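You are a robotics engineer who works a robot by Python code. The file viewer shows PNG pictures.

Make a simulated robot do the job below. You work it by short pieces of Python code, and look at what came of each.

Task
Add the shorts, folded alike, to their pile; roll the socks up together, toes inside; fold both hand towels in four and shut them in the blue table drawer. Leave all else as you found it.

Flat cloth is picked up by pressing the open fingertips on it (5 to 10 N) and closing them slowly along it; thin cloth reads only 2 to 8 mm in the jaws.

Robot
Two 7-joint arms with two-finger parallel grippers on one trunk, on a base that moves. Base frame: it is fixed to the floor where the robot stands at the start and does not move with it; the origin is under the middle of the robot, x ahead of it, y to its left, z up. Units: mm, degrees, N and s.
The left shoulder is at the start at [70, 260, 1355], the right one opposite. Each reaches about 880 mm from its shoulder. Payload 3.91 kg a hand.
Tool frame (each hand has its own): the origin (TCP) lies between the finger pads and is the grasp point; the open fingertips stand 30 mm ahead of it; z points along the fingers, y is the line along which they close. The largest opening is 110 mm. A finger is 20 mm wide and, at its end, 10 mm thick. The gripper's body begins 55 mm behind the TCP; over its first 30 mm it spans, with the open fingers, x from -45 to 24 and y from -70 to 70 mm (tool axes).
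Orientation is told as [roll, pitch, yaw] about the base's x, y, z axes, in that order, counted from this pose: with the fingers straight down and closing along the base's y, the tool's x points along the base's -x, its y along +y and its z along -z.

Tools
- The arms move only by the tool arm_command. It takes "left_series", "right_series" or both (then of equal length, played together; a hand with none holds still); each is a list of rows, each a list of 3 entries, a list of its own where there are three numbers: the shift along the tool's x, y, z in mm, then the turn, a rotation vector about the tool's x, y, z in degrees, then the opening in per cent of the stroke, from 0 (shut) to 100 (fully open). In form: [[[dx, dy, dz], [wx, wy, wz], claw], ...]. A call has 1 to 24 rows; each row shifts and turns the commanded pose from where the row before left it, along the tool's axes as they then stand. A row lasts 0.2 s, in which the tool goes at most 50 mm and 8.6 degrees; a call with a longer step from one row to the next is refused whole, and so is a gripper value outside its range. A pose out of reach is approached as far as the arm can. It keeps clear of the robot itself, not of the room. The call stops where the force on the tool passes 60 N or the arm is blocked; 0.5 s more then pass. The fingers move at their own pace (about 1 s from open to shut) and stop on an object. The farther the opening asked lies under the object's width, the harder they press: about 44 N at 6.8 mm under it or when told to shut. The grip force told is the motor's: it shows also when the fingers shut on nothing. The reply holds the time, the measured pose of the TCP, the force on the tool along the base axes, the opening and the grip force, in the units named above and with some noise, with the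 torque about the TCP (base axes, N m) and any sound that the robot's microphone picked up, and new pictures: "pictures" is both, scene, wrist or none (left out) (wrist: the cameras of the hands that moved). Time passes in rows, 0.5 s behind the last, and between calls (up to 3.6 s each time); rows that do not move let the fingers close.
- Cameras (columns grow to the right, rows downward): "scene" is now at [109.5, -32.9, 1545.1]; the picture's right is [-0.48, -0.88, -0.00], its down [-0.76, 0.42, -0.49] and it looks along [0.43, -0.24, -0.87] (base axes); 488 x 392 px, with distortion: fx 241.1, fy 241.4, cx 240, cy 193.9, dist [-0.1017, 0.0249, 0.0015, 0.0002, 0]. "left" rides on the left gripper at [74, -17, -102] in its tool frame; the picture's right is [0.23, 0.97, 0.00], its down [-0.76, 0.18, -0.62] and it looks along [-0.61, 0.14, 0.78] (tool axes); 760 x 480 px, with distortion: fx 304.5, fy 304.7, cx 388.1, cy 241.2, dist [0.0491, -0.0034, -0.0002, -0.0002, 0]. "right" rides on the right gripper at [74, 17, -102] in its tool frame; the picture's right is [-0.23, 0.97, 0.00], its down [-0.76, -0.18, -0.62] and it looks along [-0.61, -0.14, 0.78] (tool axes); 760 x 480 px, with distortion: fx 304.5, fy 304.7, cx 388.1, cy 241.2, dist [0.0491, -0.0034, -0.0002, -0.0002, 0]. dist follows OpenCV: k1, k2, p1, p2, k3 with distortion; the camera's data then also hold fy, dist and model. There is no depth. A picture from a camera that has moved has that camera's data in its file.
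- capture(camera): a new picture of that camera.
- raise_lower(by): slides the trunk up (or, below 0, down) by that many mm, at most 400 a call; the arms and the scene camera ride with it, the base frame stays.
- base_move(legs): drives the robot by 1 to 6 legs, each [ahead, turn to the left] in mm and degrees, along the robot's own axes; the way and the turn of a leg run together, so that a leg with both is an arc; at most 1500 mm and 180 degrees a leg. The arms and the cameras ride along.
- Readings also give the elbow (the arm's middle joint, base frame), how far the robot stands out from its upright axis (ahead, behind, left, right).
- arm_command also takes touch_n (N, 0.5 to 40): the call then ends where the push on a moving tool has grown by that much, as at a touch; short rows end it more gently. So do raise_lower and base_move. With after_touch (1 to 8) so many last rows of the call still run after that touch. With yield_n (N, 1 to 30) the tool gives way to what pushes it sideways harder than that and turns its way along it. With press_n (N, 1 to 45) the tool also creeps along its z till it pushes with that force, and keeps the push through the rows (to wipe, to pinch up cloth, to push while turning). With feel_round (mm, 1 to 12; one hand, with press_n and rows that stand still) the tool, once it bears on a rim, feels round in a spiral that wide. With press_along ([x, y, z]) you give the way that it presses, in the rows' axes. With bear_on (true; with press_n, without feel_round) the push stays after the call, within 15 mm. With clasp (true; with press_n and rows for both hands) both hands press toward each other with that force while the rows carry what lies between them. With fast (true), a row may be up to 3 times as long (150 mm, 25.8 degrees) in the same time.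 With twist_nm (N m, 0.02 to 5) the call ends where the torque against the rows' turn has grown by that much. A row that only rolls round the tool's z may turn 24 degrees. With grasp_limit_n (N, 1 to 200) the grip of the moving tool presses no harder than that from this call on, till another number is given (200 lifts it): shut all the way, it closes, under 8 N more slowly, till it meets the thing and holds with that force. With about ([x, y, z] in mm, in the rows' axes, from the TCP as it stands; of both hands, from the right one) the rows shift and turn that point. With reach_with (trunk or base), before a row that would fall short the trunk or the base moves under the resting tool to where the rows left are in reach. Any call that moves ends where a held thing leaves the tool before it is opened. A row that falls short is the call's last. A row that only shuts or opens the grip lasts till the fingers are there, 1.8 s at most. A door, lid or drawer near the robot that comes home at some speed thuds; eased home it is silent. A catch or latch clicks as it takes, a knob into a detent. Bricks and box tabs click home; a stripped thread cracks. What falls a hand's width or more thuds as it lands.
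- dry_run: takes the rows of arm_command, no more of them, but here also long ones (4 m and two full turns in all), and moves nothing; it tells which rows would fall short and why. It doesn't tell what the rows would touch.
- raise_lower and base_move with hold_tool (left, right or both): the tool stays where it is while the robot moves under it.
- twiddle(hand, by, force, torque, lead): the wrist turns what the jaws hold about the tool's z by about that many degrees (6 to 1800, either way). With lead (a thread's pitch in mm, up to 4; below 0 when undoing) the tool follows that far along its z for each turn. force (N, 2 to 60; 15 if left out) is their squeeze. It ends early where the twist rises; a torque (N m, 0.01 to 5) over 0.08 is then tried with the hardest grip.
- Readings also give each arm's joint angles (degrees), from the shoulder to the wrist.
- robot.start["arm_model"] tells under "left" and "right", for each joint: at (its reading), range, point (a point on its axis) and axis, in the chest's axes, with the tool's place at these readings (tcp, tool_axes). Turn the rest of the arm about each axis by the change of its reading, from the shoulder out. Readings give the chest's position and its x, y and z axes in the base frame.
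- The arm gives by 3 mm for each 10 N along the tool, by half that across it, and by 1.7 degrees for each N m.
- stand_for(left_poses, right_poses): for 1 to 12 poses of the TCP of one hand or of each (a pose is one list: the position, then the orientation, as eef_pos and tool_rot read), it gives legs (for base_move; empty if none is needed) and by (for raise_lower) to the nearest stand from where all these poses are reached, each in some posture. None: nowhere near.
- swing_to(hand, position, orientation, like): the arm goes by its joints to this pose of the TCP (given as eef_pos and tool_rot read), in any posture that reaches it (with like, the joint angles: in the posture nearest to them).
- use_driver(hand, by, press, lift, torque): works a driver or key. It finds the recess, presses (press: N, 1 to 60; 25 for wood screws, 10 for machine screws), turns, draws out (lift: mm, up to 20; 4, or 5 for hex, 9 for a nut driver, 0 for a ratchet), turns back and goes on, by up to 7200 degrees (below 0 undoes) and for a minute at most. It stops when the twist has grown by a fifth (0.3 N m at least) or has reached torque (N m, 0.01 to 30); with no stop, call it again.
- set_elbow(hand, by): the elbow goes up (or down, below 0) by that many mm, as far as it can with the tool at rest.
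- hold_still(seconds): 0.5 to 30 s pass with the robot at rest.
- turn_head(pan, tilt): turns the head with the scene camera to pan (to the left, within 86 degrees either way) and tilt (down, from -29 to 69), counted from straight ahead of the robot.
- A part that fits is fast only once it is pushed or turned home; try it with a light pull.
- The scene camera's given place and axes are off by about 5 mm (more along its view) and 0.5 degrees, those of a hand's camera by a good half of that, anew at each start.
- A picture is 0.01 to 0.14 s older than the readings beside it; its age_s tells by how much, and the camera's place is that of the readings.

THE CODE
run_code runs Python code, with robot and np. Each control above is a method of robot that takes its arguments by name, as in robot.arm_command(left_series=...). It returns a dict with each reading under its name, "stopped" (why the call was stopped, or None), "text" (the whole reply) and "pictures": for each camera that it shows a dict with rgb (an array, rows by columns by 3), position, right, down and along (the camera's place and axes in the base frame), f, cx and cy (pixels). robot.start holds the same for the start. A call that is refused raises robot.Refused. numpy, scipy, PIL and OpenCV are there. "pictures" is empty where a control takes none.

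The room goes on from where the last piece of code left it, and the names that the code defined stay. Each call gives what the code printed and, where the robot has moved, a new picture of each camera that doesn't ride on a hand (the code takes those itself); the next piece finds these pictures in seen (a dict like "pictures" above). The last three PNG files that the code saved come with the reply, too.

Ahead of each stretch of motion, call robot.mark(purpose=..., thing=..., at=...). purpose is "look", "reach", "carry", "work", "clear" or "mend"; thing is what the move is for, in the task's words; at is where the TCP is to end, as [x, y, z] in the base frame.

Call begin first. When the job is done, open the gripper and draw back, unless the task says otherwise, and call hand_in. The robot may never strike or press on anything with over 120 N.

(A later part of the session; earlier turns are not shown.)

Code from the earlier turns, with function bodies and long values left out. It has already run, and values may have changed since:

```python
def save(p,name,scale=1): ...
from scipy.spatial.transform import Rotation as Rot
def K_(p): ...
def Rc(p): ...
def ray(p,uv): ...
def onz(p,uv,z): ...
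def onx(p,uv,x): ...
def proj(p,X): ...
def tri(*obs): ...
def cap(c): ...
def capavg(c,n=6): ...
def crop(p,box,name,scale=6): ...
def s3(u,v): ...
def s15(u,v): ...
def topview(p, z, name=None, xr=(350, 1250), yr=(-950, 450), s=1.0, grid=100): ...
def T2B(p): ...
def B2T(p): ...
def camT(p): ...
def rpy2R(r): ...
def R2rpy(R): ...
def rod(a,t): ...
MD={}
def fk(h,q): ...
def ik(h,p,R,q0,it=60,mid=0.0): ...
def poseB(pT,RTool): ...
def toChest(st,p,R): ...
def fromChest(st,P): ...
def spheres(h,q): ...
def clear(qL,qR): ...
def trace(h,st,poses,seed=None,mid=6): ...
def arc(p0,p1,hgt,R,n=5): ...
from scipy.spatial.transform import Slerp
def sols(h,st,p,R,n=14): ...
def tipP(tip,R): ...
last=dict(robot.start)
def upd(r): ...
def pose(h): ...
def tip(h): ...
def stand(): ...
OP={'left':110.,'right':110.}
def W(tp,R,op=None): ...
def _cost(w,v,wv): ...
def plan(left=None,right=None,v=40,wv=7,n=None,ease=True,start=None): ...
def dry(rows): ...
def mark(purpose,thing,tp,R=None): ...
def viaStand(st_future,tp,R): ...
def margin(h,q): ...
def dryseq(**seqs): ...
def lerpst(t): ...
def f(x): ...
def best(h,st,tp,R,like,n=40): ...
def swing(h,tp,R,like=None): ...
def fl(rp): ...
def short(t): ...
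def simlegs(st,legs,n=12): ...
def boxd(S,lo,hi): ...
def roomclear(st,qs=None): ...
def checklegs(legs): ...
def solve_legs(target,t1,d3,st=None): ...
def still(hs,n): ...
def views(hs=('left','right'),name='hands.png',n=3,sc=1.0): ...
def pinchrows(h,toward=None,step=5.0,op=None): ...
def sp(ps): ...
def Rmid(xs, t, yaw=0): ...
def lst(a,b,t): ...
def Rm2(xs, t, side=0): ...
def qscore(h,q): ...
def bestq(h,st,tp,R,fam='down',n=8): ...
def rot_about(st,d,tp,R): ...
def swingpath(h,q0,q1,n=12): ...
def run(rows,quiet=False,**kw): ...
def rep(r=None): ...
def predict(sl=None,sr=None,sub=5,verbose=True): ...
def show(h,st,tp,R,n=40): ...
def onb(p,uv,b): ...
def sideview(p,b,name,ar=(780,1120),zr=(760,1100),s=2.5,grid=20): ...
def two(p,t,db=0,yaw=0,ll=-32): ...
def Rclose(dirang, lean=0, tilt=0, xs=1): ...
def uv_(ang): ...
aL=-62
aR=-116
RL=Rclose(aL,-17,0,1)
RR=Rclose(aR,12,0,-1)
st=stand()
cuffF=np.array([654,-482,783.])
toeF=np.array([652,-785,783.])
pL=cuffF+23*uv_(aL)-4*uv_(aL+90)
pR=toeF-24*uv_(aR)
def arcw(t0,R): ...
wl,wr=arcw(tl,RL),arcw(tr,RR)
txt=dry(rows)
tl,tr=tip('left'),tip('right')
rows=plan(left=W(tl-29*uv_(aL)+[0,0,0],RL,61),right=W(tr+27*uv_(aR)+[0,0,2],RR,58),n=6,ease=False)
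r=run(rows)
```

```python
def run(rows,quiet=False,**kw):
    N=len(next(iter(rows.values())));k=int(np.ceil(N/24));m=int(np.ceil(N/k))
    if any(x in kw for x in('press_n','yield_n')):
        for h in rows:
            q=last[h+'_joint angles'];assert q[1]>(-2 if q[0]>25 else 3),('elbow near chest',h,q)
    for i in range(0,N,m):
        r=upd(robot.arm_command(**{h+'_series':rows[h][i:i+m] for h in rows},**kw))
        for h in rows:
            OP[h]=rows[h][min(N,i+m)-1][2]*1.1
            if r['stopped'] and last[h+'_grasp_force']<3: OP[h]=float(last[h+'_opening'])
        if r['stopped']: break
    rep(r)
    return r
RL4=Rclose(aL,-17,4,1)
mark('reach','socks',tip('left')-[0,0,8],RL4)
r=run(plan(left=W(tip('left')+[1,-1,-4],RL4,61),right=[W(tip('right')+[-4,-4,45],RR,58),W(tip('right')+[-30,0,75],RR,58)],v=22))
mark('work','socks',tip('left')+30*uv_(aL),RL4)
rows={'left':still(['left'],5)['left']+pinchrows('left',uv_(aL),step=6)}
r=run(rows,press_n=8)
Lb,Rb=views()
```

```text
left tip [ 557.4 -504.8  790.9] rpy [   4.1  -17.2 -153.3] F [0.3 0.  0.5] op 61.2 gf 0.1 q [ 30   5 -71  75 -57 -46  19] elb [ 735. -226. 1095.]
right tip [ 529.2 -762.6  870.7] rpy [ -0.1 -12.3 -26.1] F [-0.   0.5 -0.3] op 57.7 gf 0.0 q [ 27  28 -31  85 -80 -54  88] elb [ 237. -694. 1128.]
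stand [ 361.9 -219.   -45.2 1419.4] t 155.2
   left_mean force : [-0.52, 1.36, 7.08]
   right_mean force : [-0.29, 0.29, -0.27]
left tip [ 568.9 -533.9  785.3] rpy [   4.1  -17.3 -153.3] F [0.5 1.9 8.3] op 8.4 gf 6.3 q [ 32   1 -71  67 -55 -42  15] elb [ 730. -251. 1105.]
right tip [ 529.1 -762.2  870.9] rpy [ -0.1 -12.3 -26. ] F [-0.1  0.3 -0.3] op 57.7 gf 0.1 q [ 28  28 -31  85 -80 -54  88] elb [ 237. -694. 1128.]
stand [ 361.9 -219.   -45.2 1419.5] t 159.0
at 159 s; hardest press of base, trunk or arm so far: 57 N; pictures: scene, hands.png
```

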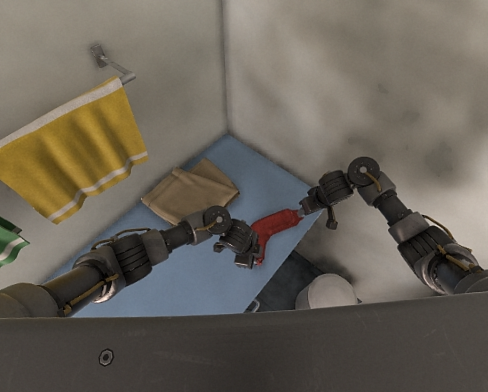

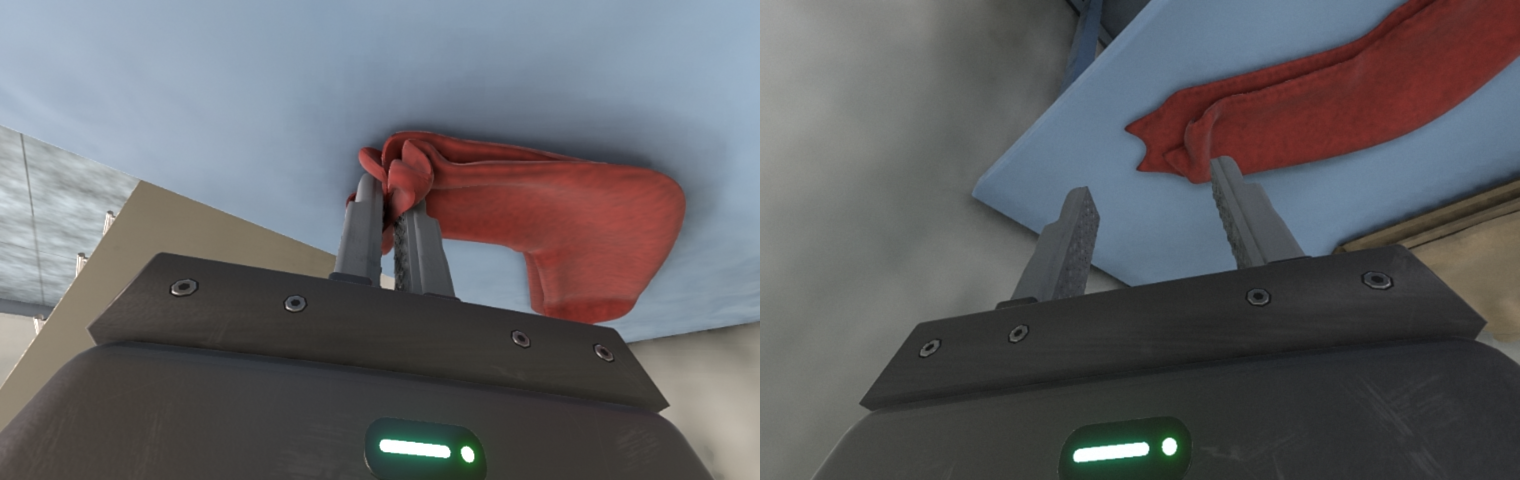

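```python
st=stand()
def RB(x,y,z,s=None):
    s=s or stand();return fromChest((s[0],s[1],s[2],0),np.array([x,y,z],float))
def Rwind(yaw,pitch,roll):
    # fingers along world yaw, pitched down; roll 0 = camera up, positive = about tool z
    z=np.array([np.cos(np.radians(pitch))*np.cos(np.radians(yaw)),np.cos(np.radians(pitch))*np.sin(np.radians(yaw)),-np.sin(np.radians(pitch))])
    x=np.array([0,0,1.]);x=x-z*(x@z);x/=np.linalg.norm(x)
    return np.stack([x,np.cross(z,x),z],1)@Rot.from_euler('z',roll,degrees=True).as_matrix()
hd=st[2]
t0=tip('left')
wl=[W(t0+[10,-20,80],Rclose(aL-5,-15,12,1),0),W(RB(500,-70,1050),Rclose(hd-55,-5,35,1)),W(RB(550,-55,1170),Rclose(hd-80,0,50,1)),W(RB(565,-50,1235),Rclose(hd-90,0,58,1))]
wr=[W(RB(500,-280,900),Rwind(hd+10,60,150),60),W(RB(510,-260,925),Rwind(hd+10,35,100),60),W(RB(515,-230,935),Rwind(hd+10,20,45),60),W(RB(520,-190,935),Rwind(hd+10,15,0),60)]
predict([(st,w[0],w[1]) for w in wl],[(st,w[0],w[1]) for w in wr])
rows=plan(left=wl,right=wr,v=40,wv=8);print(len(rows['left']),short(dry(rows)))
for y in(-50,-150,-250):
    for yw in (0,15):
        print(y,yw);show('right',st,RB(535,y,930),Rwind(hd+yw,15,0),30)
```

```text
1 e 0 {'towel': 96, 'wallR': 90, 'wall': 258, 'arms': 103, 'counter': 492} ([36, 3, -69, 83, -66, -51, 24], [752, -258, 1120]) ([16, 40, -36, 105, -46, -55, 52], [137, -689, 1137])
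2 e 0 {'towel': 3, 'wallR': 112, 'wall': 165, 'arms': 109, 'counter': 509} ([53, 10, -62, 99, -74, -39, 5], [845, -277, 1206]) ([13, 46, -65, 108, 25, -41, -34], [101, -687, 1149])
3 e 0 {'towel': -43, 'wallR': 151, 'wall': 119, 'arms': 163, 'counter': 540} ([61, 17, -51, 96, -70, -13, -22], [891, -259, 1257]) ([15, 41, -77, 102, 49, -27, -99], [129, -670, 1125])
4 e 0 {'towel': -55, 'wallR': 171, 'wall': 107, 'arms': 239, 'counter': 548} ([66, 17, -47, 87, -72, 3, -32], [903, -267, 1289]) ([19, 34, -85, 96, 59, -24, -146], [170, -660, 1107])
25 every row is in reach
-50 0
right [  65.   -5. -145.   87.  -14.  -98.  -21.] m 2 elb [ 493. -653. 1239.] {'towel': 257, 'wallR': 207, 'table': 134}
right [  63.   -4. -139.   85.  -34.  -98.   -7.] m 8 elb [ 490. -649. 1230.] {'towel': 257, 'wallR': 211, 'table': 134}
right [  56.   -7. -128.   75.  -82. -101.   30.] m 2 elb [ 486. -617. 1196.] {'towel': 257, 'wallR': 243, 'table': 134}
right [  24.    7.  -95.   76.   78.  -37. -153.] m 6 elb [ 324. -572. 1073.] {'towel': 257, 'wallR': 280, 'table': 134}
right [  12.    5.  -72.   80.   65.  -23. -164.] m 8 elb [ 287. -517. 1051.] {'towel': 257, 'wallR': 281, 'table': 134}
right [ -7. -12. -29.  86.  30.  -4. 170.] m 2 elb [ 279. -372. 1052.] {'towel': 257, 'wallR': 280, 'table': 134}
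right [-11. -21. -14.  87.  15.  -1. 160.] m 2 elb [ 301. -325. 1070.] {'towel': 257, 'wallR': 280, 'table': 134}
-50 15
right [  43.   13. -127.   82.   77.  -47. -132.] m 7 elb [ 353. -666. 1133.] {'towel': 281, 'wallR': 194, 'table': 134}
right [  30.   18. -102.   84.   65.  -34. -143.] m 19 elb [ 294. -640. 1097.] {'towel': 281, 'wallR': 220, 'table': 134}
right [  13.   16.  -71.   88.   47.  -21. -158.] m 14 elb [ 239. -569. 1059.] {'towel': 281, 'wallR': 265, 'table': 134}
right [   3.   10.  -51.   90.   33.  -14. -169.] m 3 elb [ 224. -506. 1044.] {'towel': 281, 'wallR': 265, 'table': 134}
right [ -9.  -8. -18.  91.   5.  -9. 170.] m 2 elb [ 248. -387. 1046.] {'towel': 281, 'wallR': 265, 'table': 134}
right [-11. -19.  -1.  91. -11. -10. 158.] m 4 elb [ 288. -335. 1063.] {'towel': 281, 'wallR': 265, 'table': 134}
-150 0
right [  66.    4. -145.   92.  -47. -101.   12.] m 2 elb [ 459. -694. 1242.] {'towel': 333, 'wallR': 166, 'table': 134}
right [  62.    5. -137.   88.  -69. -104.   27.] m 10 elb [ 446. -688. 1219.] {'towel': 333, 'wallR': 172, 'table': 134}
right [  30.   21. -106.   85.   82.  -41. -145.] m 2 elb [ 275. -652. 1101.] {'towel': 333, 'wallR': 208, 'table': 134}
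right [  22.   22.  -91.   87.   74.  -34. -151.] m 10 elb [ 245. -627. 1083.] {'towel': 333, 'wallR': 210, 'table': 134}
right [  12.   20.  -73.   90.   63.  -25. -158.] m 14 elb [ 217. -584. 1064.] {'towel': 333, 'wallR': 210, 'table': 134}
right [  -1.   11.  -46.   93.   43.  -15. -170.] m 2 elb [ 199. -499. 1044.] {'towel': 333, 'wallR': 210, 'table': 134}
right [-12.  -9. -11.  95.  12.  -8. 170.] m 2 elb [ 239. -372. 1049.] {'towel': 333, 'wallR': 210, 'table': 133}
right [-13. -21.   6.  95.  -5.  -7. 159.] m 2 elb [ 288. -325. 1067.] {'towel': 333, 'wallR': 210, 'table': 134}
-150 15
right [  48.   23. -138.   87.   82.  -44. -125.] m 2 elb [ 312. -721. 1166.] {'towel': 360, 'wallR': 139, 'table': 134}
right [  27.   31.  -97.   92.   59.  -27. -139.] m 25 elb [ 213. -681. 1117.] {'towel': 360, 'wallR': 179, 'table': 134}
right [  19.   31.  -82.   93.   51.  -22. -145.] m 27 elb [ 188. -653. 1100.] {'towel': 360, 'wallR': 194, 'table': 134}
right [  -6.   14.  -29.   96.   13.  -11. -169.] m 3 elb [ 163. -496. 1048.] {'towel': 360, 'wallR': 194, 'table': 134}
right [-11.  -9.   5.  96. -19. -12. 170.] m 2 elb [ 239. -381. 1047.] {'towel': 360, 'wallR': 194, 'table': 134}
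right [ -9. -20.  21.  95. -33. -15. 161.] m 3 elb [ 291. -351. 1059.] {'towel': 360, 'wallR': 194, 'table': 134}
-250 0
right [  63.   12. -145.   90.  -80. -107.   46.] m 2 elb [ 411. -722. 1227.] {'towel': 407, 'wallR': 138, 'table': 134}
right [  37.   33. -117.   89.   82.  -41. -133.] m 2 elb [ 229. -713. 1144.] {'towel': 419, 'wallR': 139, 'table': 134}
right [  23.   35.  -92.   92.   69.  -31. -140.] m 15 elb [ 181. -679. 1119.] {'towel': 419, 'wallR': 139, 'table': 134}
right [   5.   30.  -58.   95.   49.  -20. -152.] m 20 elb [ 138. -602. 1082.] {'towel': 419, 'wallR': 139, 'table': 134}
right [-11. -12.  15.  98. -14. -11. 170.] m 2 elb [ 245. -371. 1049.] {'towel': 419, 'wallR': 139, 'table': 134}
right [ -8. -21.  29.  97. -27. -13. 162.] m 2 elb [ 297. -351. 1060.] {'towel': 419, 'wallR': 139, 'table': 134}
-250 15
right [  52.   33. -145.   88.   81.  -37. -115.] m 2 elb [ 261. -758. 1198.] {'towel': 447, 'wallR': 102, 'table': 134}
right [  42.   40. -123.   90.   69.  -28. -122.] m 15 elb [ 204. -746. 1181.] {'towel': 447, 'wallR': 114, 'table': 134}
right [  31.   43. -102.   92.   58.  -21. -128.] m 26 elb [ 162. -722. 1161.] {'towel': 447, 'wallR': 124, 'table': 134}
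right [  14.   42.  -73.   94.   42.  -14. -138.] m 34 elb [ 120. -674. 1131.] {'towel': 447, 'wallR': 124, 'table': 134}
right [   1.   36.  -48.   96.   26.  -10. -147.] m 25 elb [ 100. -617. 1102.] {'towel': 447, 'wallR': 124, 'table': 134}
right [ -11.   12.   -3.   96.  -12.   -7. -170.] m 2 elb [ 143. -476. 1050.] {'towel': 447, 'wallR': 124, 'table': 134}
right [ -5. -12.  33.  94. -46. -15. 170.] m 2 elb [ 264. -404. 1045.] {'towel': 447, 'wallR': 124, 'table': 134}
right [  2. -20.  50.  92. -59. -22. 162.] m 3 elb [ 323. -401. 1056.] {'towel': 447, 'wallR': 124, 'table': 134}
right [  54.  -20.  118.   87.   82. -110.  -31.] m 2 elb [ 503. -580. 1193.] {'towel': 354, 'wallR': 124, 'table': 134}
at 159 s; hardest press of base, trunk or arm so far: 57 N; pictures: scene
```

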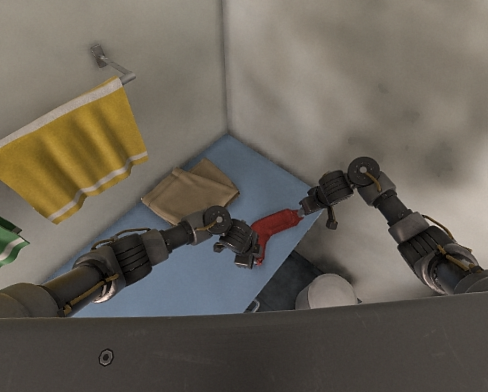

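```python
st=stand();hd=st[2]
ST=(st[0]-140*np.cos(np.radians(hd)),st[1]-140*np.sin(np.radians(hd)),hd,st[3])
wl=[W(t0+[4,-15,70],Rclose(aL-3,-15,10,1),0),W(RB(400,-95,960),Rclose(hd-35,-8,22,1))]
wr=[W(RB(500,-280,900),Rwind(hd+10,60,150),60),W(RB(510,-260,925),Rwind(hd+10,35,100),60)]
wl2=[W(RB(520,-70,1080,ST),Rclose(hd-60,-3,38,1)),W(RB(565,-60,1235,ST),Rclose(hd-90,0,55,1))]
wr2=[W(RB(515,-240,935,ST),Rwind(hd+5,20,45),60),W(RB(520,-200,935,ST),Rwind(hd+5,15,0),60)]
sl=[(st,w[0],w[1]) for w in wl]+[(ST,wl[-1][0],wl[-1][1])]+[(ST,w[0],w[1]) for w in wl2]
sr=[(st,w[0],w[1]) for w in wr]+[(ST,RB(510,-260,925,ST),wr[-1][1])]+[(ST,w[0],w[1]) for w in wr2]
predict(sl,sr);print(short(dryseq(left=sl,right=sr)));print(roomclear(ST))
```

```text
1 e 0 {'towel': 103, 'wallR': 90, 'wall': 265, 'arms': 104, 'counter': 492} ([35, 2, -69, 81, -66, -51, 25], [745, -258, 1116]) ([16, 40, -36, 105, -46, -55, 52], [137, -689, 1137])
2 e 0 {'towel': 70, 'wallR': 112, 'wall': 232, 'arms': 97, 'counter': 505} ([48, 0, -75, 97, -82, -53, 41], [778, -307, 1172]) ([13, 46, -65, 108, 25, -41, -34], [101, -687, 1149])
3 e 0 {'towel': 82, 'wallR': 167, 'wall': 244, 'arms': 114, 'counter': 489} ([56, -1, -71, 70, -65, -39, 12], [698, -236, 1217]) ([13, 46, -65, 108, 25, -41, -34], [2, -587, 1149])
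4 e 0 {'towel': 77, 'wallR': 250, 'wall': 239, 'arms': 132, 'counter': 480} ([60, 13, -66, 100, -68, -33, 2], [771, -179, 1241]) ([14, 39, -77, 101, 54, -30, -101], [36, -561, 1116])
5 e 0 {'towel': 38, 'wallR': 264, 'wall': 200, 'arms': 170, 'counter': 483} ([71, 17, -55, 87, -68, 5, -28], [810, -174, 1316]) ([18, 32, -85, 96, 64, -27, -148], [77, -551, 1100])
every row is in reach
{'cab': np.float64(168.47883153312804), 'towel': np.float64(215.45475614850193), 'counter': np.float64(402.8634768803426), 'wallR': np.float64(178.63289152056484), 'wall': np.float64(377.45475614850193), 'table': np.float64(4.206091534648937), 'b_cab': np.float64(156.3602485640103), 'b_bin': np.float64(178.31209478882772), 'b_leg': np.float64(113.94320816751036)}
at 159 s; hardest press of base, trunk or arm so far: 57 N; pictures: scene
```

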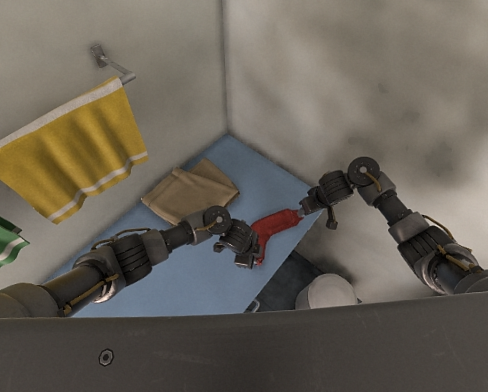

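```python
import inspect
def predict(sl=None,sr=None,sub=5,verbose=True):
    qs={h:np.array(last[h+'_joint angles'],float) for h in MD};seqs={h:s for h,s in(('left',sl),('right',sr)) if s}
    prev={h:(stand(),tip(h),pose(h)[1]) for h in seqs};n=len(next(iter(seqs.values())))
    for i in range(n):
        worst={};emax=0
        for t in np.linspace(0,1,sub+1)[1:]:
            for h in seqs:
                s0,p0,R0_=prev[h];s1,p1,R1_=seqs[h][i]
                a0_,Ra=toChest(s0,p0,R0_);a1_,Rb_=toChest(s1,p1,R1_)
                R=Slerp([0,1],Rot.from_matrix([Ra,Rb_]))(t).as_matrix();p=a0_*(1-t)+a1_*t
                qs[h],e=ik(h,p-30*R[:,2],R,qs[h],it=30);emax=max(emax,e);s=lst(s0,s1,t)
            c=roomclear(s,qs);c['arms']=clear(qs['left'],qs['right'])
            for k in('towel','wallR','wall','arms','counter','cab','table'): worst[k]=min(worst.get(k,9999),round(c[k]))
        for h in seqs: prev[h]=seqs[h][i]
        if verbose: print(i+1,'e',round(emax),{k:v for k,v in worst.items() if v<90},*[(qs[h].round().astype(int).tolist(),fromChest(s,fk(h,qs[h])[2][3]).round().astype(int).tolist()) for h in seqs])
    return qs
def go(left=None,right=None,v=35,wv=7,n=None,pred=False,force=False,**kw):
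    st=stand()
    L=[left] if isinstance(left,tuple) else left;R_=[right] if isinstance(right,tuple) else right
    if pred: predict([(st,w[0],w[1]) for w in L] if L else None,[(st,w[0],w[1]) for w in R_] if R_ else None)
    rows=plan(left=L,right=R_,v=v,wv=wv,n=n);txt=dry(rows)
    if 'every' not in txt and not force:
        print('NOT RUN',short(txt));return None
    return run(rows,**kw)
wl=[W(t0+[4,-15,70],Rclose(aL-3,-15,10,1),0),W(RB(405,-90,950),Rclose(hd-35,-10,22,1))]
wr=[W(RB(510,-280,900),Rwind(hd+10,60,150),60),W(RB(535,-255,925),Rwind(hd+10,35,100),60)]
mark('carry','socks',wl[-1][0],wl[-1][1])
r=go(wl,wr,v=30)
if r and not r['stopped']:
    r=upd(robot.base_move(legs=[[-125,0]],hold_tool='left'));rep(r)
    hd=stand()[2]
    wl2=[W(RB(520,-70,1080),Rclose(hd-60,-3,38,1)),W(RB(565,-60,1235),Rclose(hd-90,0,55,1))]
    wr2=[W(RB(530,-240,935),Rwind(hd+5,20,45),60),W(RB(530,-200,935),Rwind(hd+5,15,0),60)]
    mark('carry','socks',wl2[-1][0],wl2[-1][1])
    r=go(wl2,wr2,v=25,pred=True)
    Lb,Rb=views(n=1)
    S=camT(capavg('scene',1));save(S,'scene.png',3)
```

```text
left tip [ 582.8 -569.1  947.3] rpy [  22.1   -8.9 -173.9] F [ 0.4 -0.2  0.1] op 5.2 gf 42.9 q [ 48   4 -77  97 -74 -50  35] elb [ 792. -296. 1172.]
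right tip [ 558.8 -779.1  924.3] rpy [-54.6  -8.   48.9] F [ 0.2  2.9 -0.2] op 60.9 gf 0.1 q [ 18  45 -66 105  21 -42 -30] elb [ 121. -697. 1149.]
stand [ 361.9 -219.   -45.2 1419.9] t 162.2
left tip [ 584.3 -570.4  947.1] rpy [  22.5   -9.1 -173.9] F [ 0.6 -0.6  0.1] op 5.2 gf 42.8 q [ 55   2 -74  73 -62 -37  12] elb [ 719. -235. 1212.]
right tip [ 471.4 -691.2  924.3] rpy [-54.5  -8.1  48.9] F [0.5 2.6 0.1] op 60.9 gf 0.0 q [ 18  45 -66 105  21 -42 -30] elb [  34. -608. 1149.]
stand [ 271.6 -132.6  -45.3 1419.9] t 165.6
1 e 0 {'towel': 63, 'cab': 80} ([62, 14, -69, 100, -65, -32, 3], [785, -194, 1252]) ([18, 39, -81, 99, 55, -31, -98], [58, -589, 1124])
2 e 0 {'towel': 25} ([73, 19, -59, 88, -65, 7, -27], [823, -185, 1325]) ([22, 32, -89, 94, 65, -29, -145], [99, -577, 1107])
left tip [ 625.9 -575.5 1235.3] rpy [5.510e+01 1.000e-01 1.348e+02] F [ 0.5 -0.6  0. ] op 5.2 gf 41.7 q [ 72  19 -59  88 -64   6 -26] elb [ 825. -184. 1324.]
right tip [ 501.9 -649.2  935.7] rpy [ -0.7  75.1 139.1] F [1.1 3.6 0.4] op 60.9 gf 0.0 q [  20   32  -87   94   64  -28 -145] elb [  94. -572. 1106.]
stand [ 271.6 -132.6  -45.3 1420.2] t 169.2
at 171 s; hardest press of base, trunk or arm so far: 57 N; pictures: scene, hands.png, scene.png
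```

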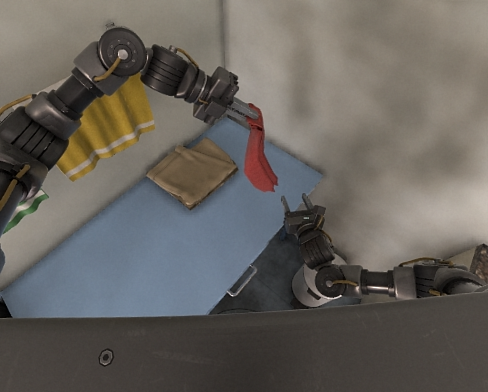

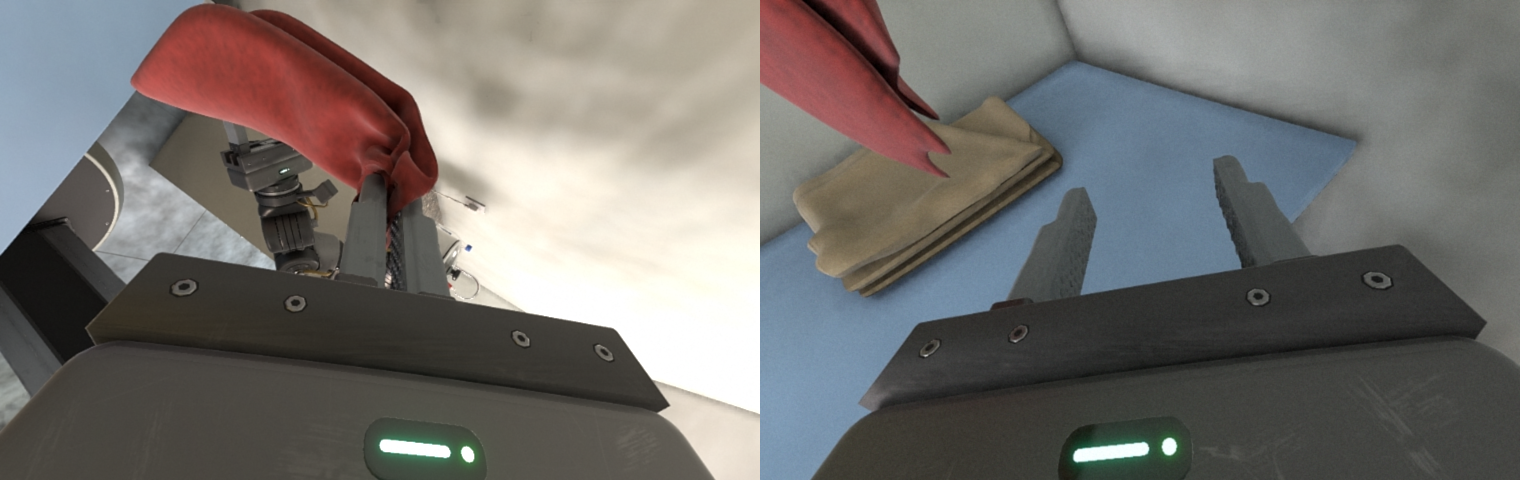

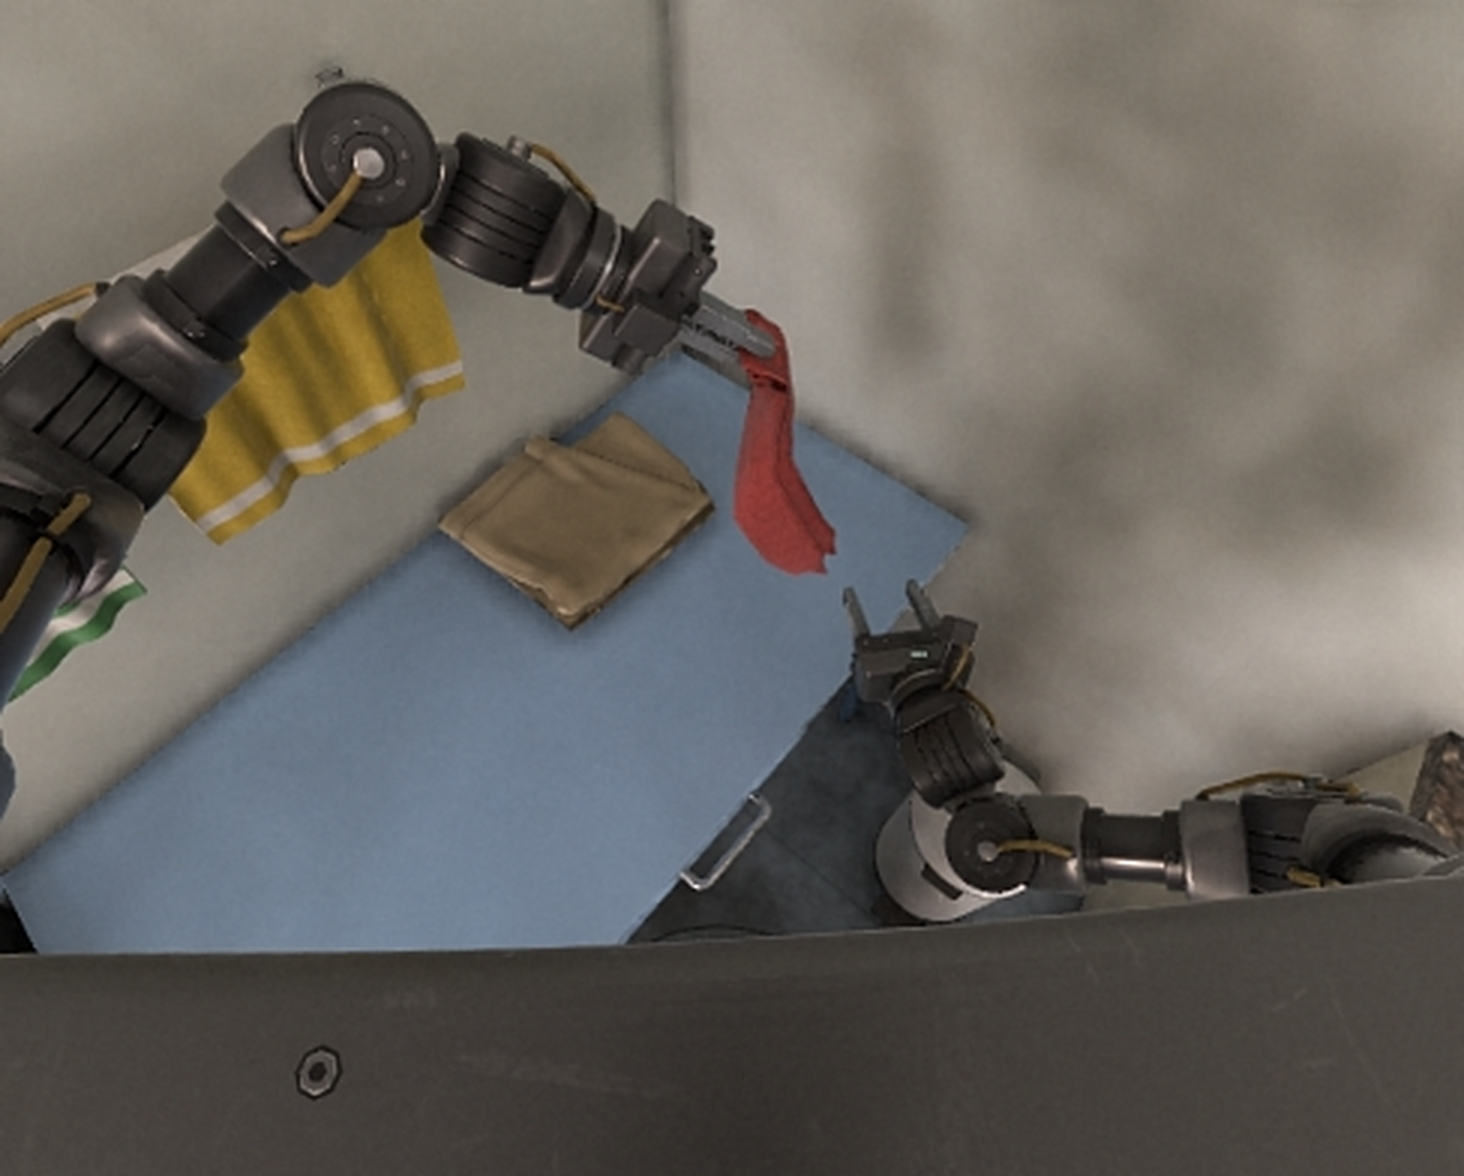

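```python
Lb,Rb=views(n=3);S=camT(capavg('scene',3))
crop(S,(230,90,330,220),'a.png',8);crop(Rb,(0,0,380,260),'b.png',3)
```

```text
at 172 s; hardest press of base, trunk or arm so far: 57 N; pictures: hands.png, a.png, b.png
```

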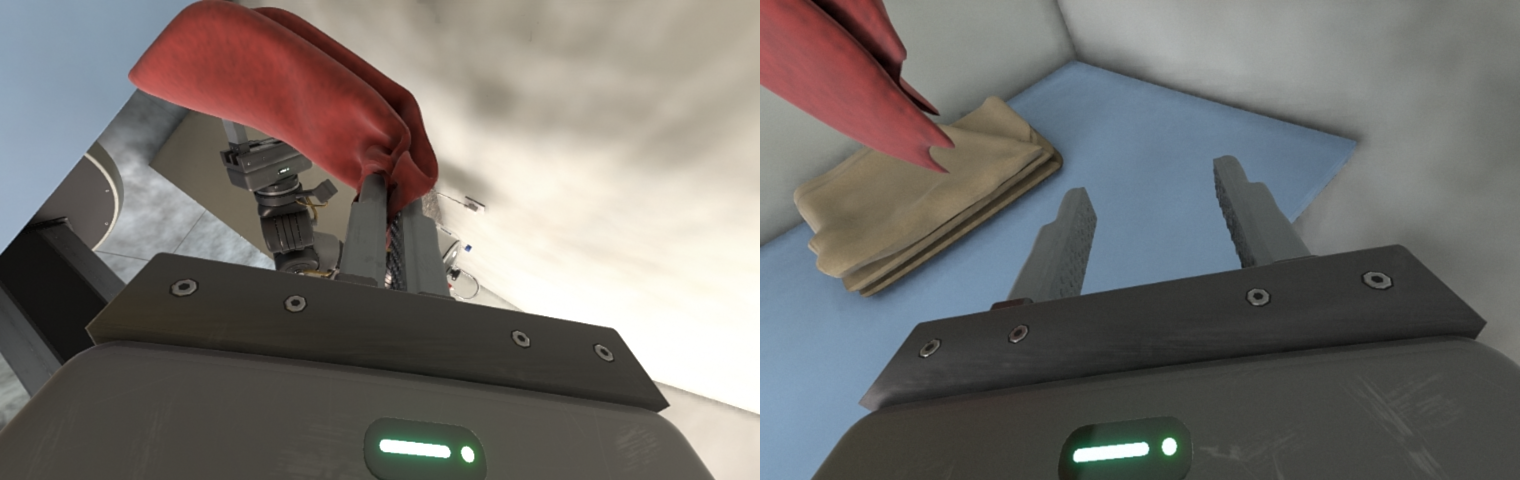

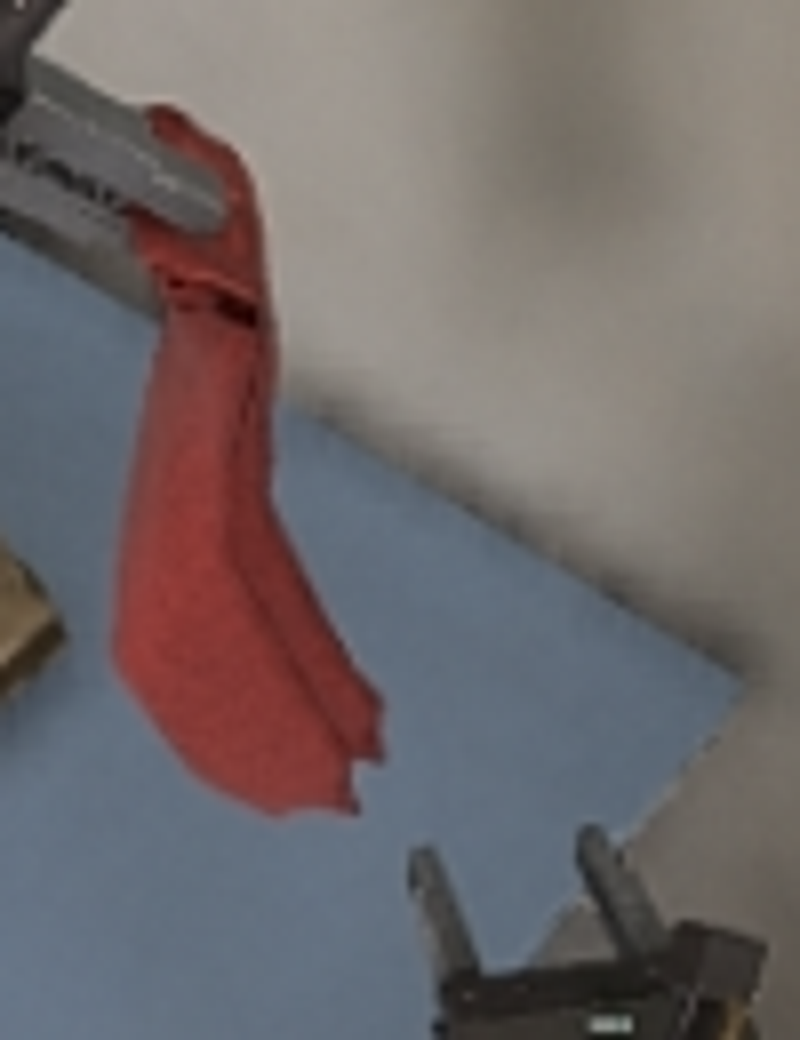

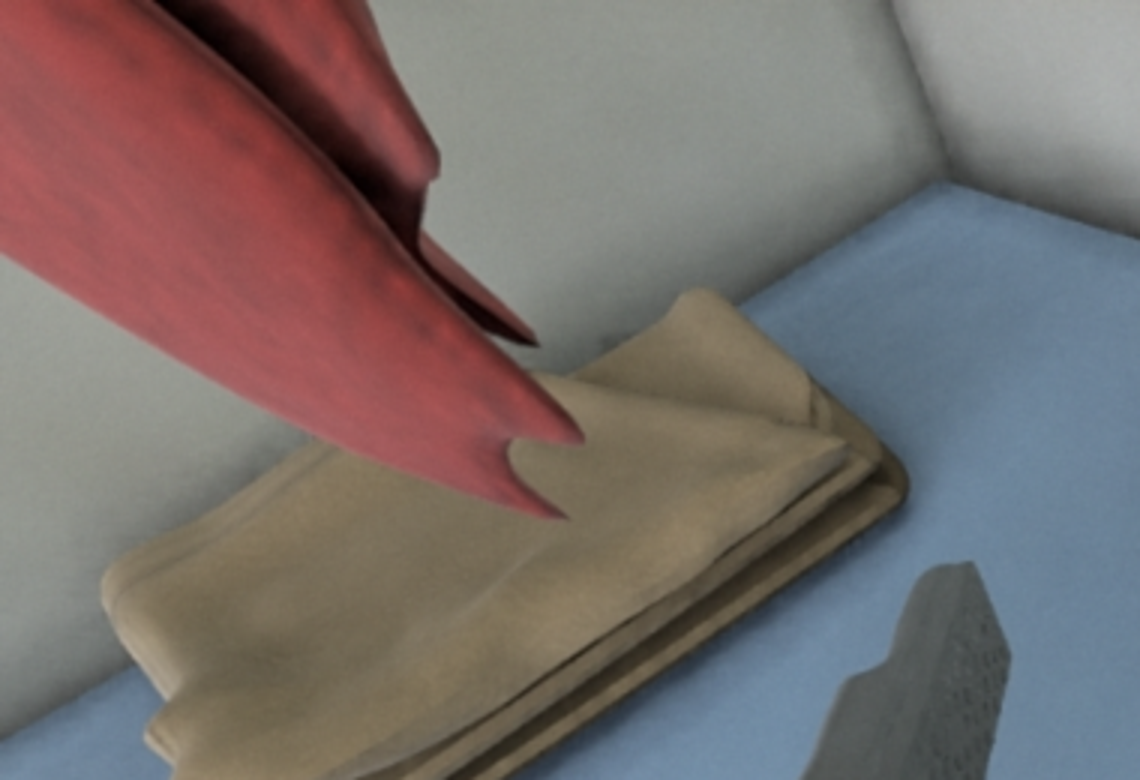

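```python
def inR(p,s=None):
    s=s or stand();return toChest((s[0],s[1],s[2],0),p,np.eye(3))[0].round()
def cs(u,v,box=(230,90),k=8): return (box[0]+(u+.5)/k-.5,box[1]+(v+.5)/k-.5)
for nm,a,b in(('A horn1',(352,762),(584,440)),('A horn2',(358,813),(570,519)),('A horn1b',(358,813),(584,440)),('B horn',(386,760),(540,346)),('B corner',(382,705),(440,165))):
    X,e=tri((S,cs(*a)),(Rb,cs(*b,box=(0,0),k=3)));print(nm,inR(X),e)
X,e=tri((S,cs(112,650)),(Lb,(128,77)));print('heel?',inR(X),e)
X,e=tri((S,cs(272,500)),(Lb,(270,8)));print('inner B?',inR(X),e)
X,e=tri((S,cs(225,545)),(Lb,(210,0)));print('inner A?',inR(X),e)
print('H1',inR(tip('left')),'H2',inR(tip('right')),'cams',inR(S['position']),inR(Lb['position']),inR(Rb['position']))
```

```text
A horn1 [ 536. -128.  981.] [7.3, 7.3]
A horn2 [ 518. -130.  978.] [3.8, 3.8]
A horn1b [ 521. -131.  981.] [1.4, 1.4]
B horn [ 528. -138.  997.] [5.6, 5.6]
B corner [ 541. -135. 1013.] [7.2, 7.2]
heel? [ 556.  -37. 1045.] [1.3, 1.3]
inner B? [ 605. -106. 1080.] [11.2, 11.2]
inner A? [ 602.  -87. 1052.] [6.3, 6.3]
H1 [ 564.  -60. 1235.] H2 [ 529. -200.  936.] cams [ 1.210e+02 -1.000e+00  1.614e+03] [ 637.   58. 1298.] [ 422. -227. 1040.]
at 172 s; hardest press of base, trunk or arm so far: 57 N; pictures: none, as the robot has not moved
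```

```python
hd=stand()[2]
Rw=Rwind(hd+32,30,0);G=RB(537,-115,1014);tipG=G+44*Rw[:,2]
mark('reach','socks',tipG,Rw)
r=go(right=[W(RB(492,-178,1000),Rwind(hd+20,23,0),70),W(tipG-92*Rw[:,2],Rw,70)],v=22,pred=True)
Lb,Rb=views(n=2);S=camT(capavg('scene',2));crop(S,(220,90,340,240),'a.png',7)
```

```text
1 e 0 {'towel': 25} ([27, 45, -91, 118, 50, -37, -147], [52, -633, 1164])
2 e 0 {'towel': 25} ([43, 49, -93, 124, 20, -45, -127], [78, -683, 1221])
left tip [ 625.8 -575.5 1235.9] rpy [5.510e+01 1.000e-01 1.348e+02] F [ 0.2 -0.6  0.8] op 5.2 gf 42.5 q [ 72  19 -59  88 -64   6 -26] elb [ 825. -184. 1325.]
right tip [ 527.4 -585.4 1037.8] rpy [  0.2  59.8 166.7] F [0.3 3.7 0.1] op 68.9 gf 0.1 q [  44   49  -93  124   20  -45 -127] elb [  79. -682. 1222.]
stand [ 271.6 -132.6  -45.3 1420.2] t 173.8
at 174 s; hardest press of base, trunk or arm so far: 57 N; pictures: scene, hands.png, a.png
```

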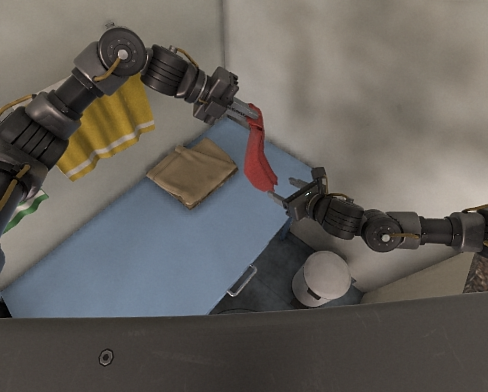

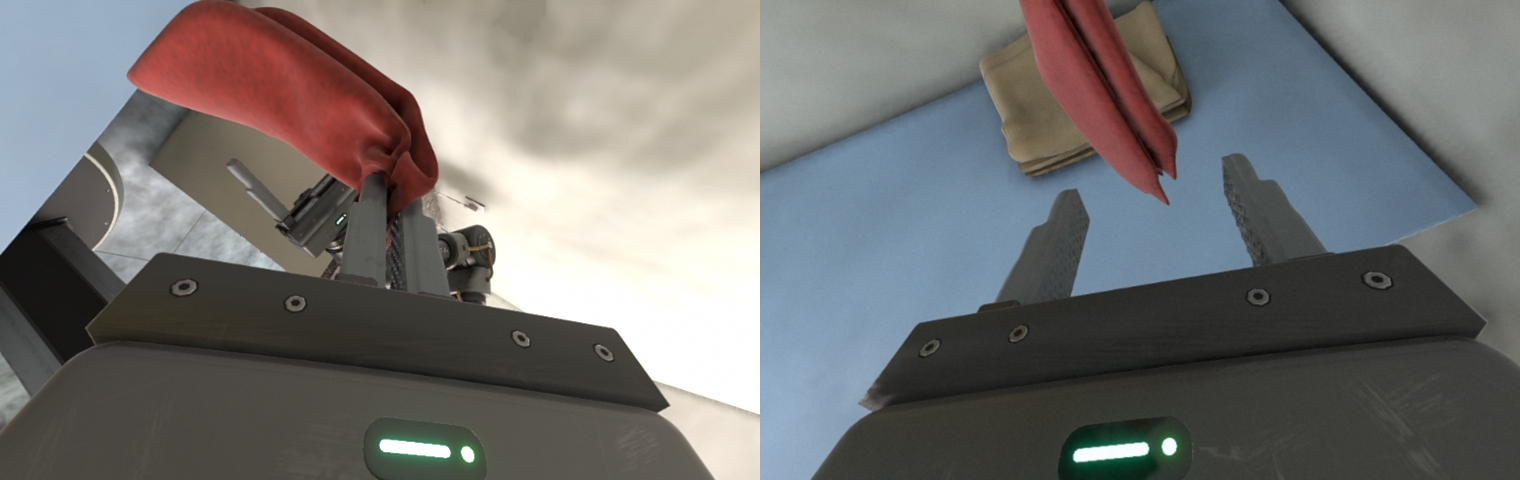

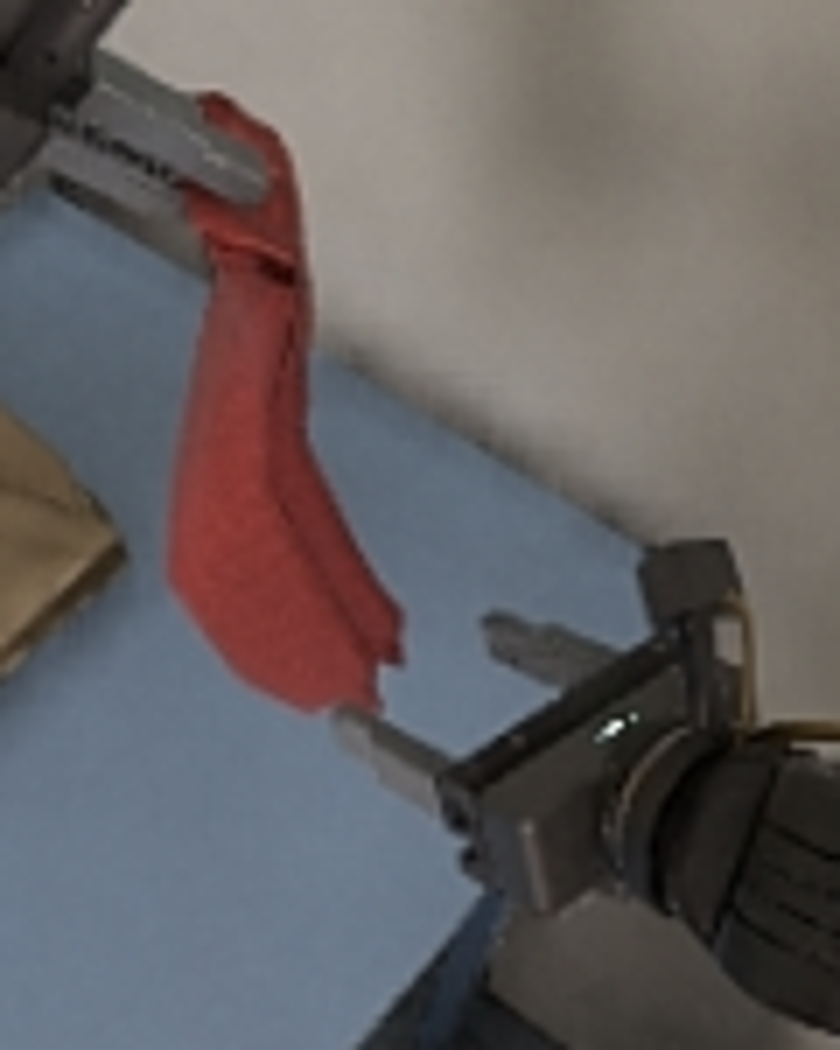

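```python
crop(Rb,(300,80,480,240),'b.png',6)
def inTool(h,X):
    p,R=pose(h);return (R.T@(X-p)-[0,0,30]).round()
for nm,a,b in(('A low',(380,712),(408,206)),('A horn1',(378,665),(401,177)),('B horn',(404,664),(416,180)),('B corner',(403,608),(416,135))):
    X,e=tri((S,cs(*a,box=(220,90),k=7)),(Rb,b));print(nm,inR(X),inTool('right',X),e)
```

```text
A low [ 522. -130.  978.] [-41.   5.  48.] [1.0, 1.0]
A horn1 [ 528. -127. 1006.] [-13.   5.  40.] [0.3, 0.3]
B horn [ 527. -137. 1009.] [-14.  14.  33.] [0.9, 0.9]
B corner [ 538. -135. 1035.] [13. 18. 29.] [0.9, 0.9]
at 174 s; hardest press of base, trunk or arm so far: 57 N; pictures: b.png
```

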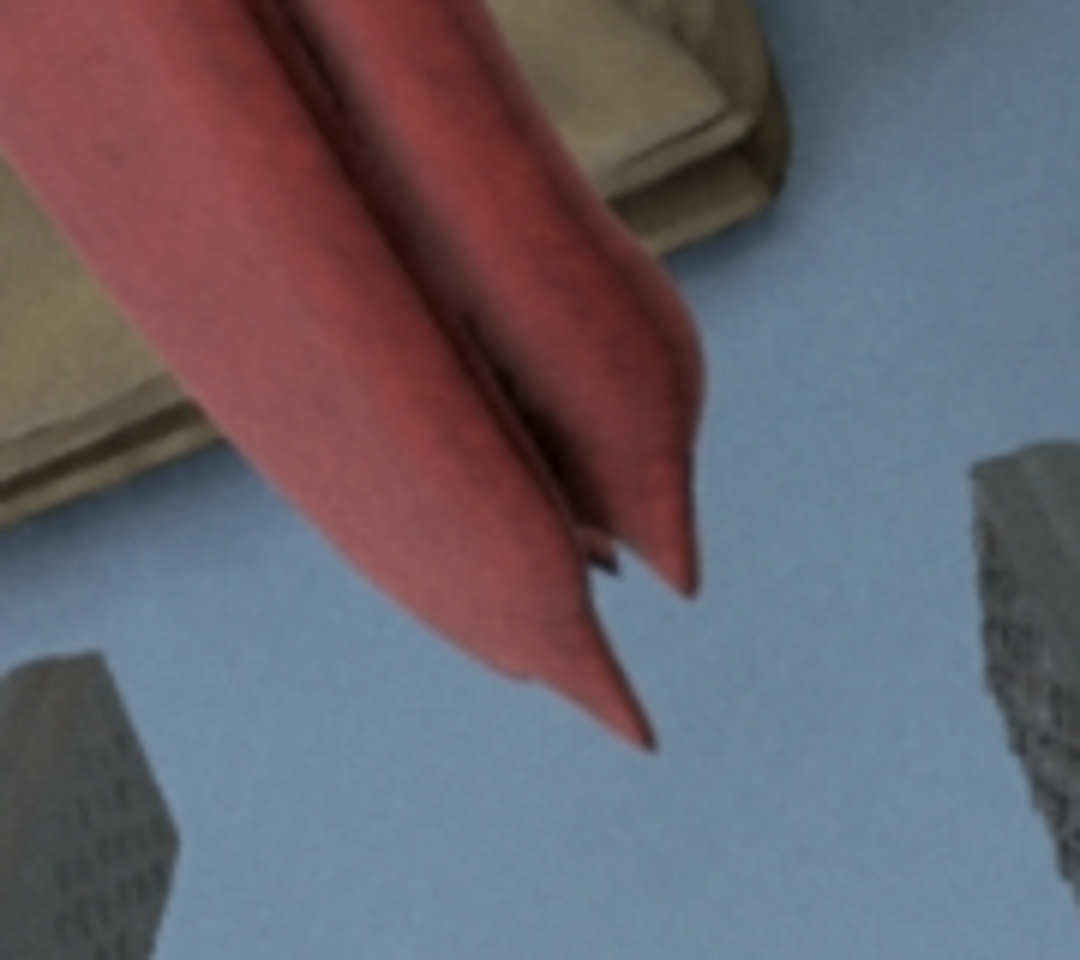

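```python
p,R=pose('right');tg=tip('right')+R@np.array([14,5,100.])
mark('reach','socks',tg,R)
r=go(right=[W(tip('right')+R@np.array([12,5,25.]),R,70),W(tg,R,66)],v=16,pred=True)
Lb,Rb=views(n=2,name='a.png')
mark('work','socks',tg,R)
r=run({'right':[[[0,0,0],[0,0,0],30.],[[0,0,0],[0,0,0],0.],[[0,0,0],[0,0,0],0.]]})
Lb,Rb=views(n=2);S=camT(capavg('scene',2));crop(S,(220,90,340,240),'b.png',7)
```

```text
1 e 0 {'towel': 25} ([47, 46, -93, 119, 15, -45, -122], [102, -688, 1224])
2 e 0 {'towel': 25} ([48, 37, -92, 104, 11, -39, -117], [159, -678, 1207])
left tip [ 626.  -575.6 1235.9] rpy [5.510e+01 1.000e-01 1.348e+02] F [ 0.3 -0.7  0.5] op 5.2 gf 41.8 q [ 72  19 -59  88 -65   6 -26] elb [ 825. -184. 1324.]
right tip [ 617.2 -612.6  999.2] rpy [1.000e-01 5.990e+01 1.667e+02] F [-0.   4.   0.4] op 65.8 gf 0.1 q [  49   37  -93  104   11  -39 -116] elb [ 160. -678. 1209.]
stand [ 271.6 -132.6  -45.3 1419.7] t 175.7
   left_mean force : [0.35, -0.52, 0.51]
   right_mean force : [-0.63, 3.91, 0.31]
left tip [ 625.9 -575.6 1235.9] rpy [5.510e+01 1.000e-01 1.348e+02] F [ 0.3 -0.6  0.5] op 5.2 gf 42.4 q [ 72  19 -59  88 -65   6 -26] elb [ 825. -184. 1324.]
right tip [ 617.  -612.9  999.8] rpy [1.000e-01 5.990e+01 1.667e+02] F [0.  3.8 0.4] op 3.8 gf 44.0 q [  49   38  -93  104   11  -39 -116] elb [ 160. -679. 1210.]
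stand [ 271.6 -132.6  -45.3 1419.7] t 177.7
at 178 s; hardest press of base, trunk or arm so far: 57 N; pictures: scene, a.png, hands.png, b.png
```

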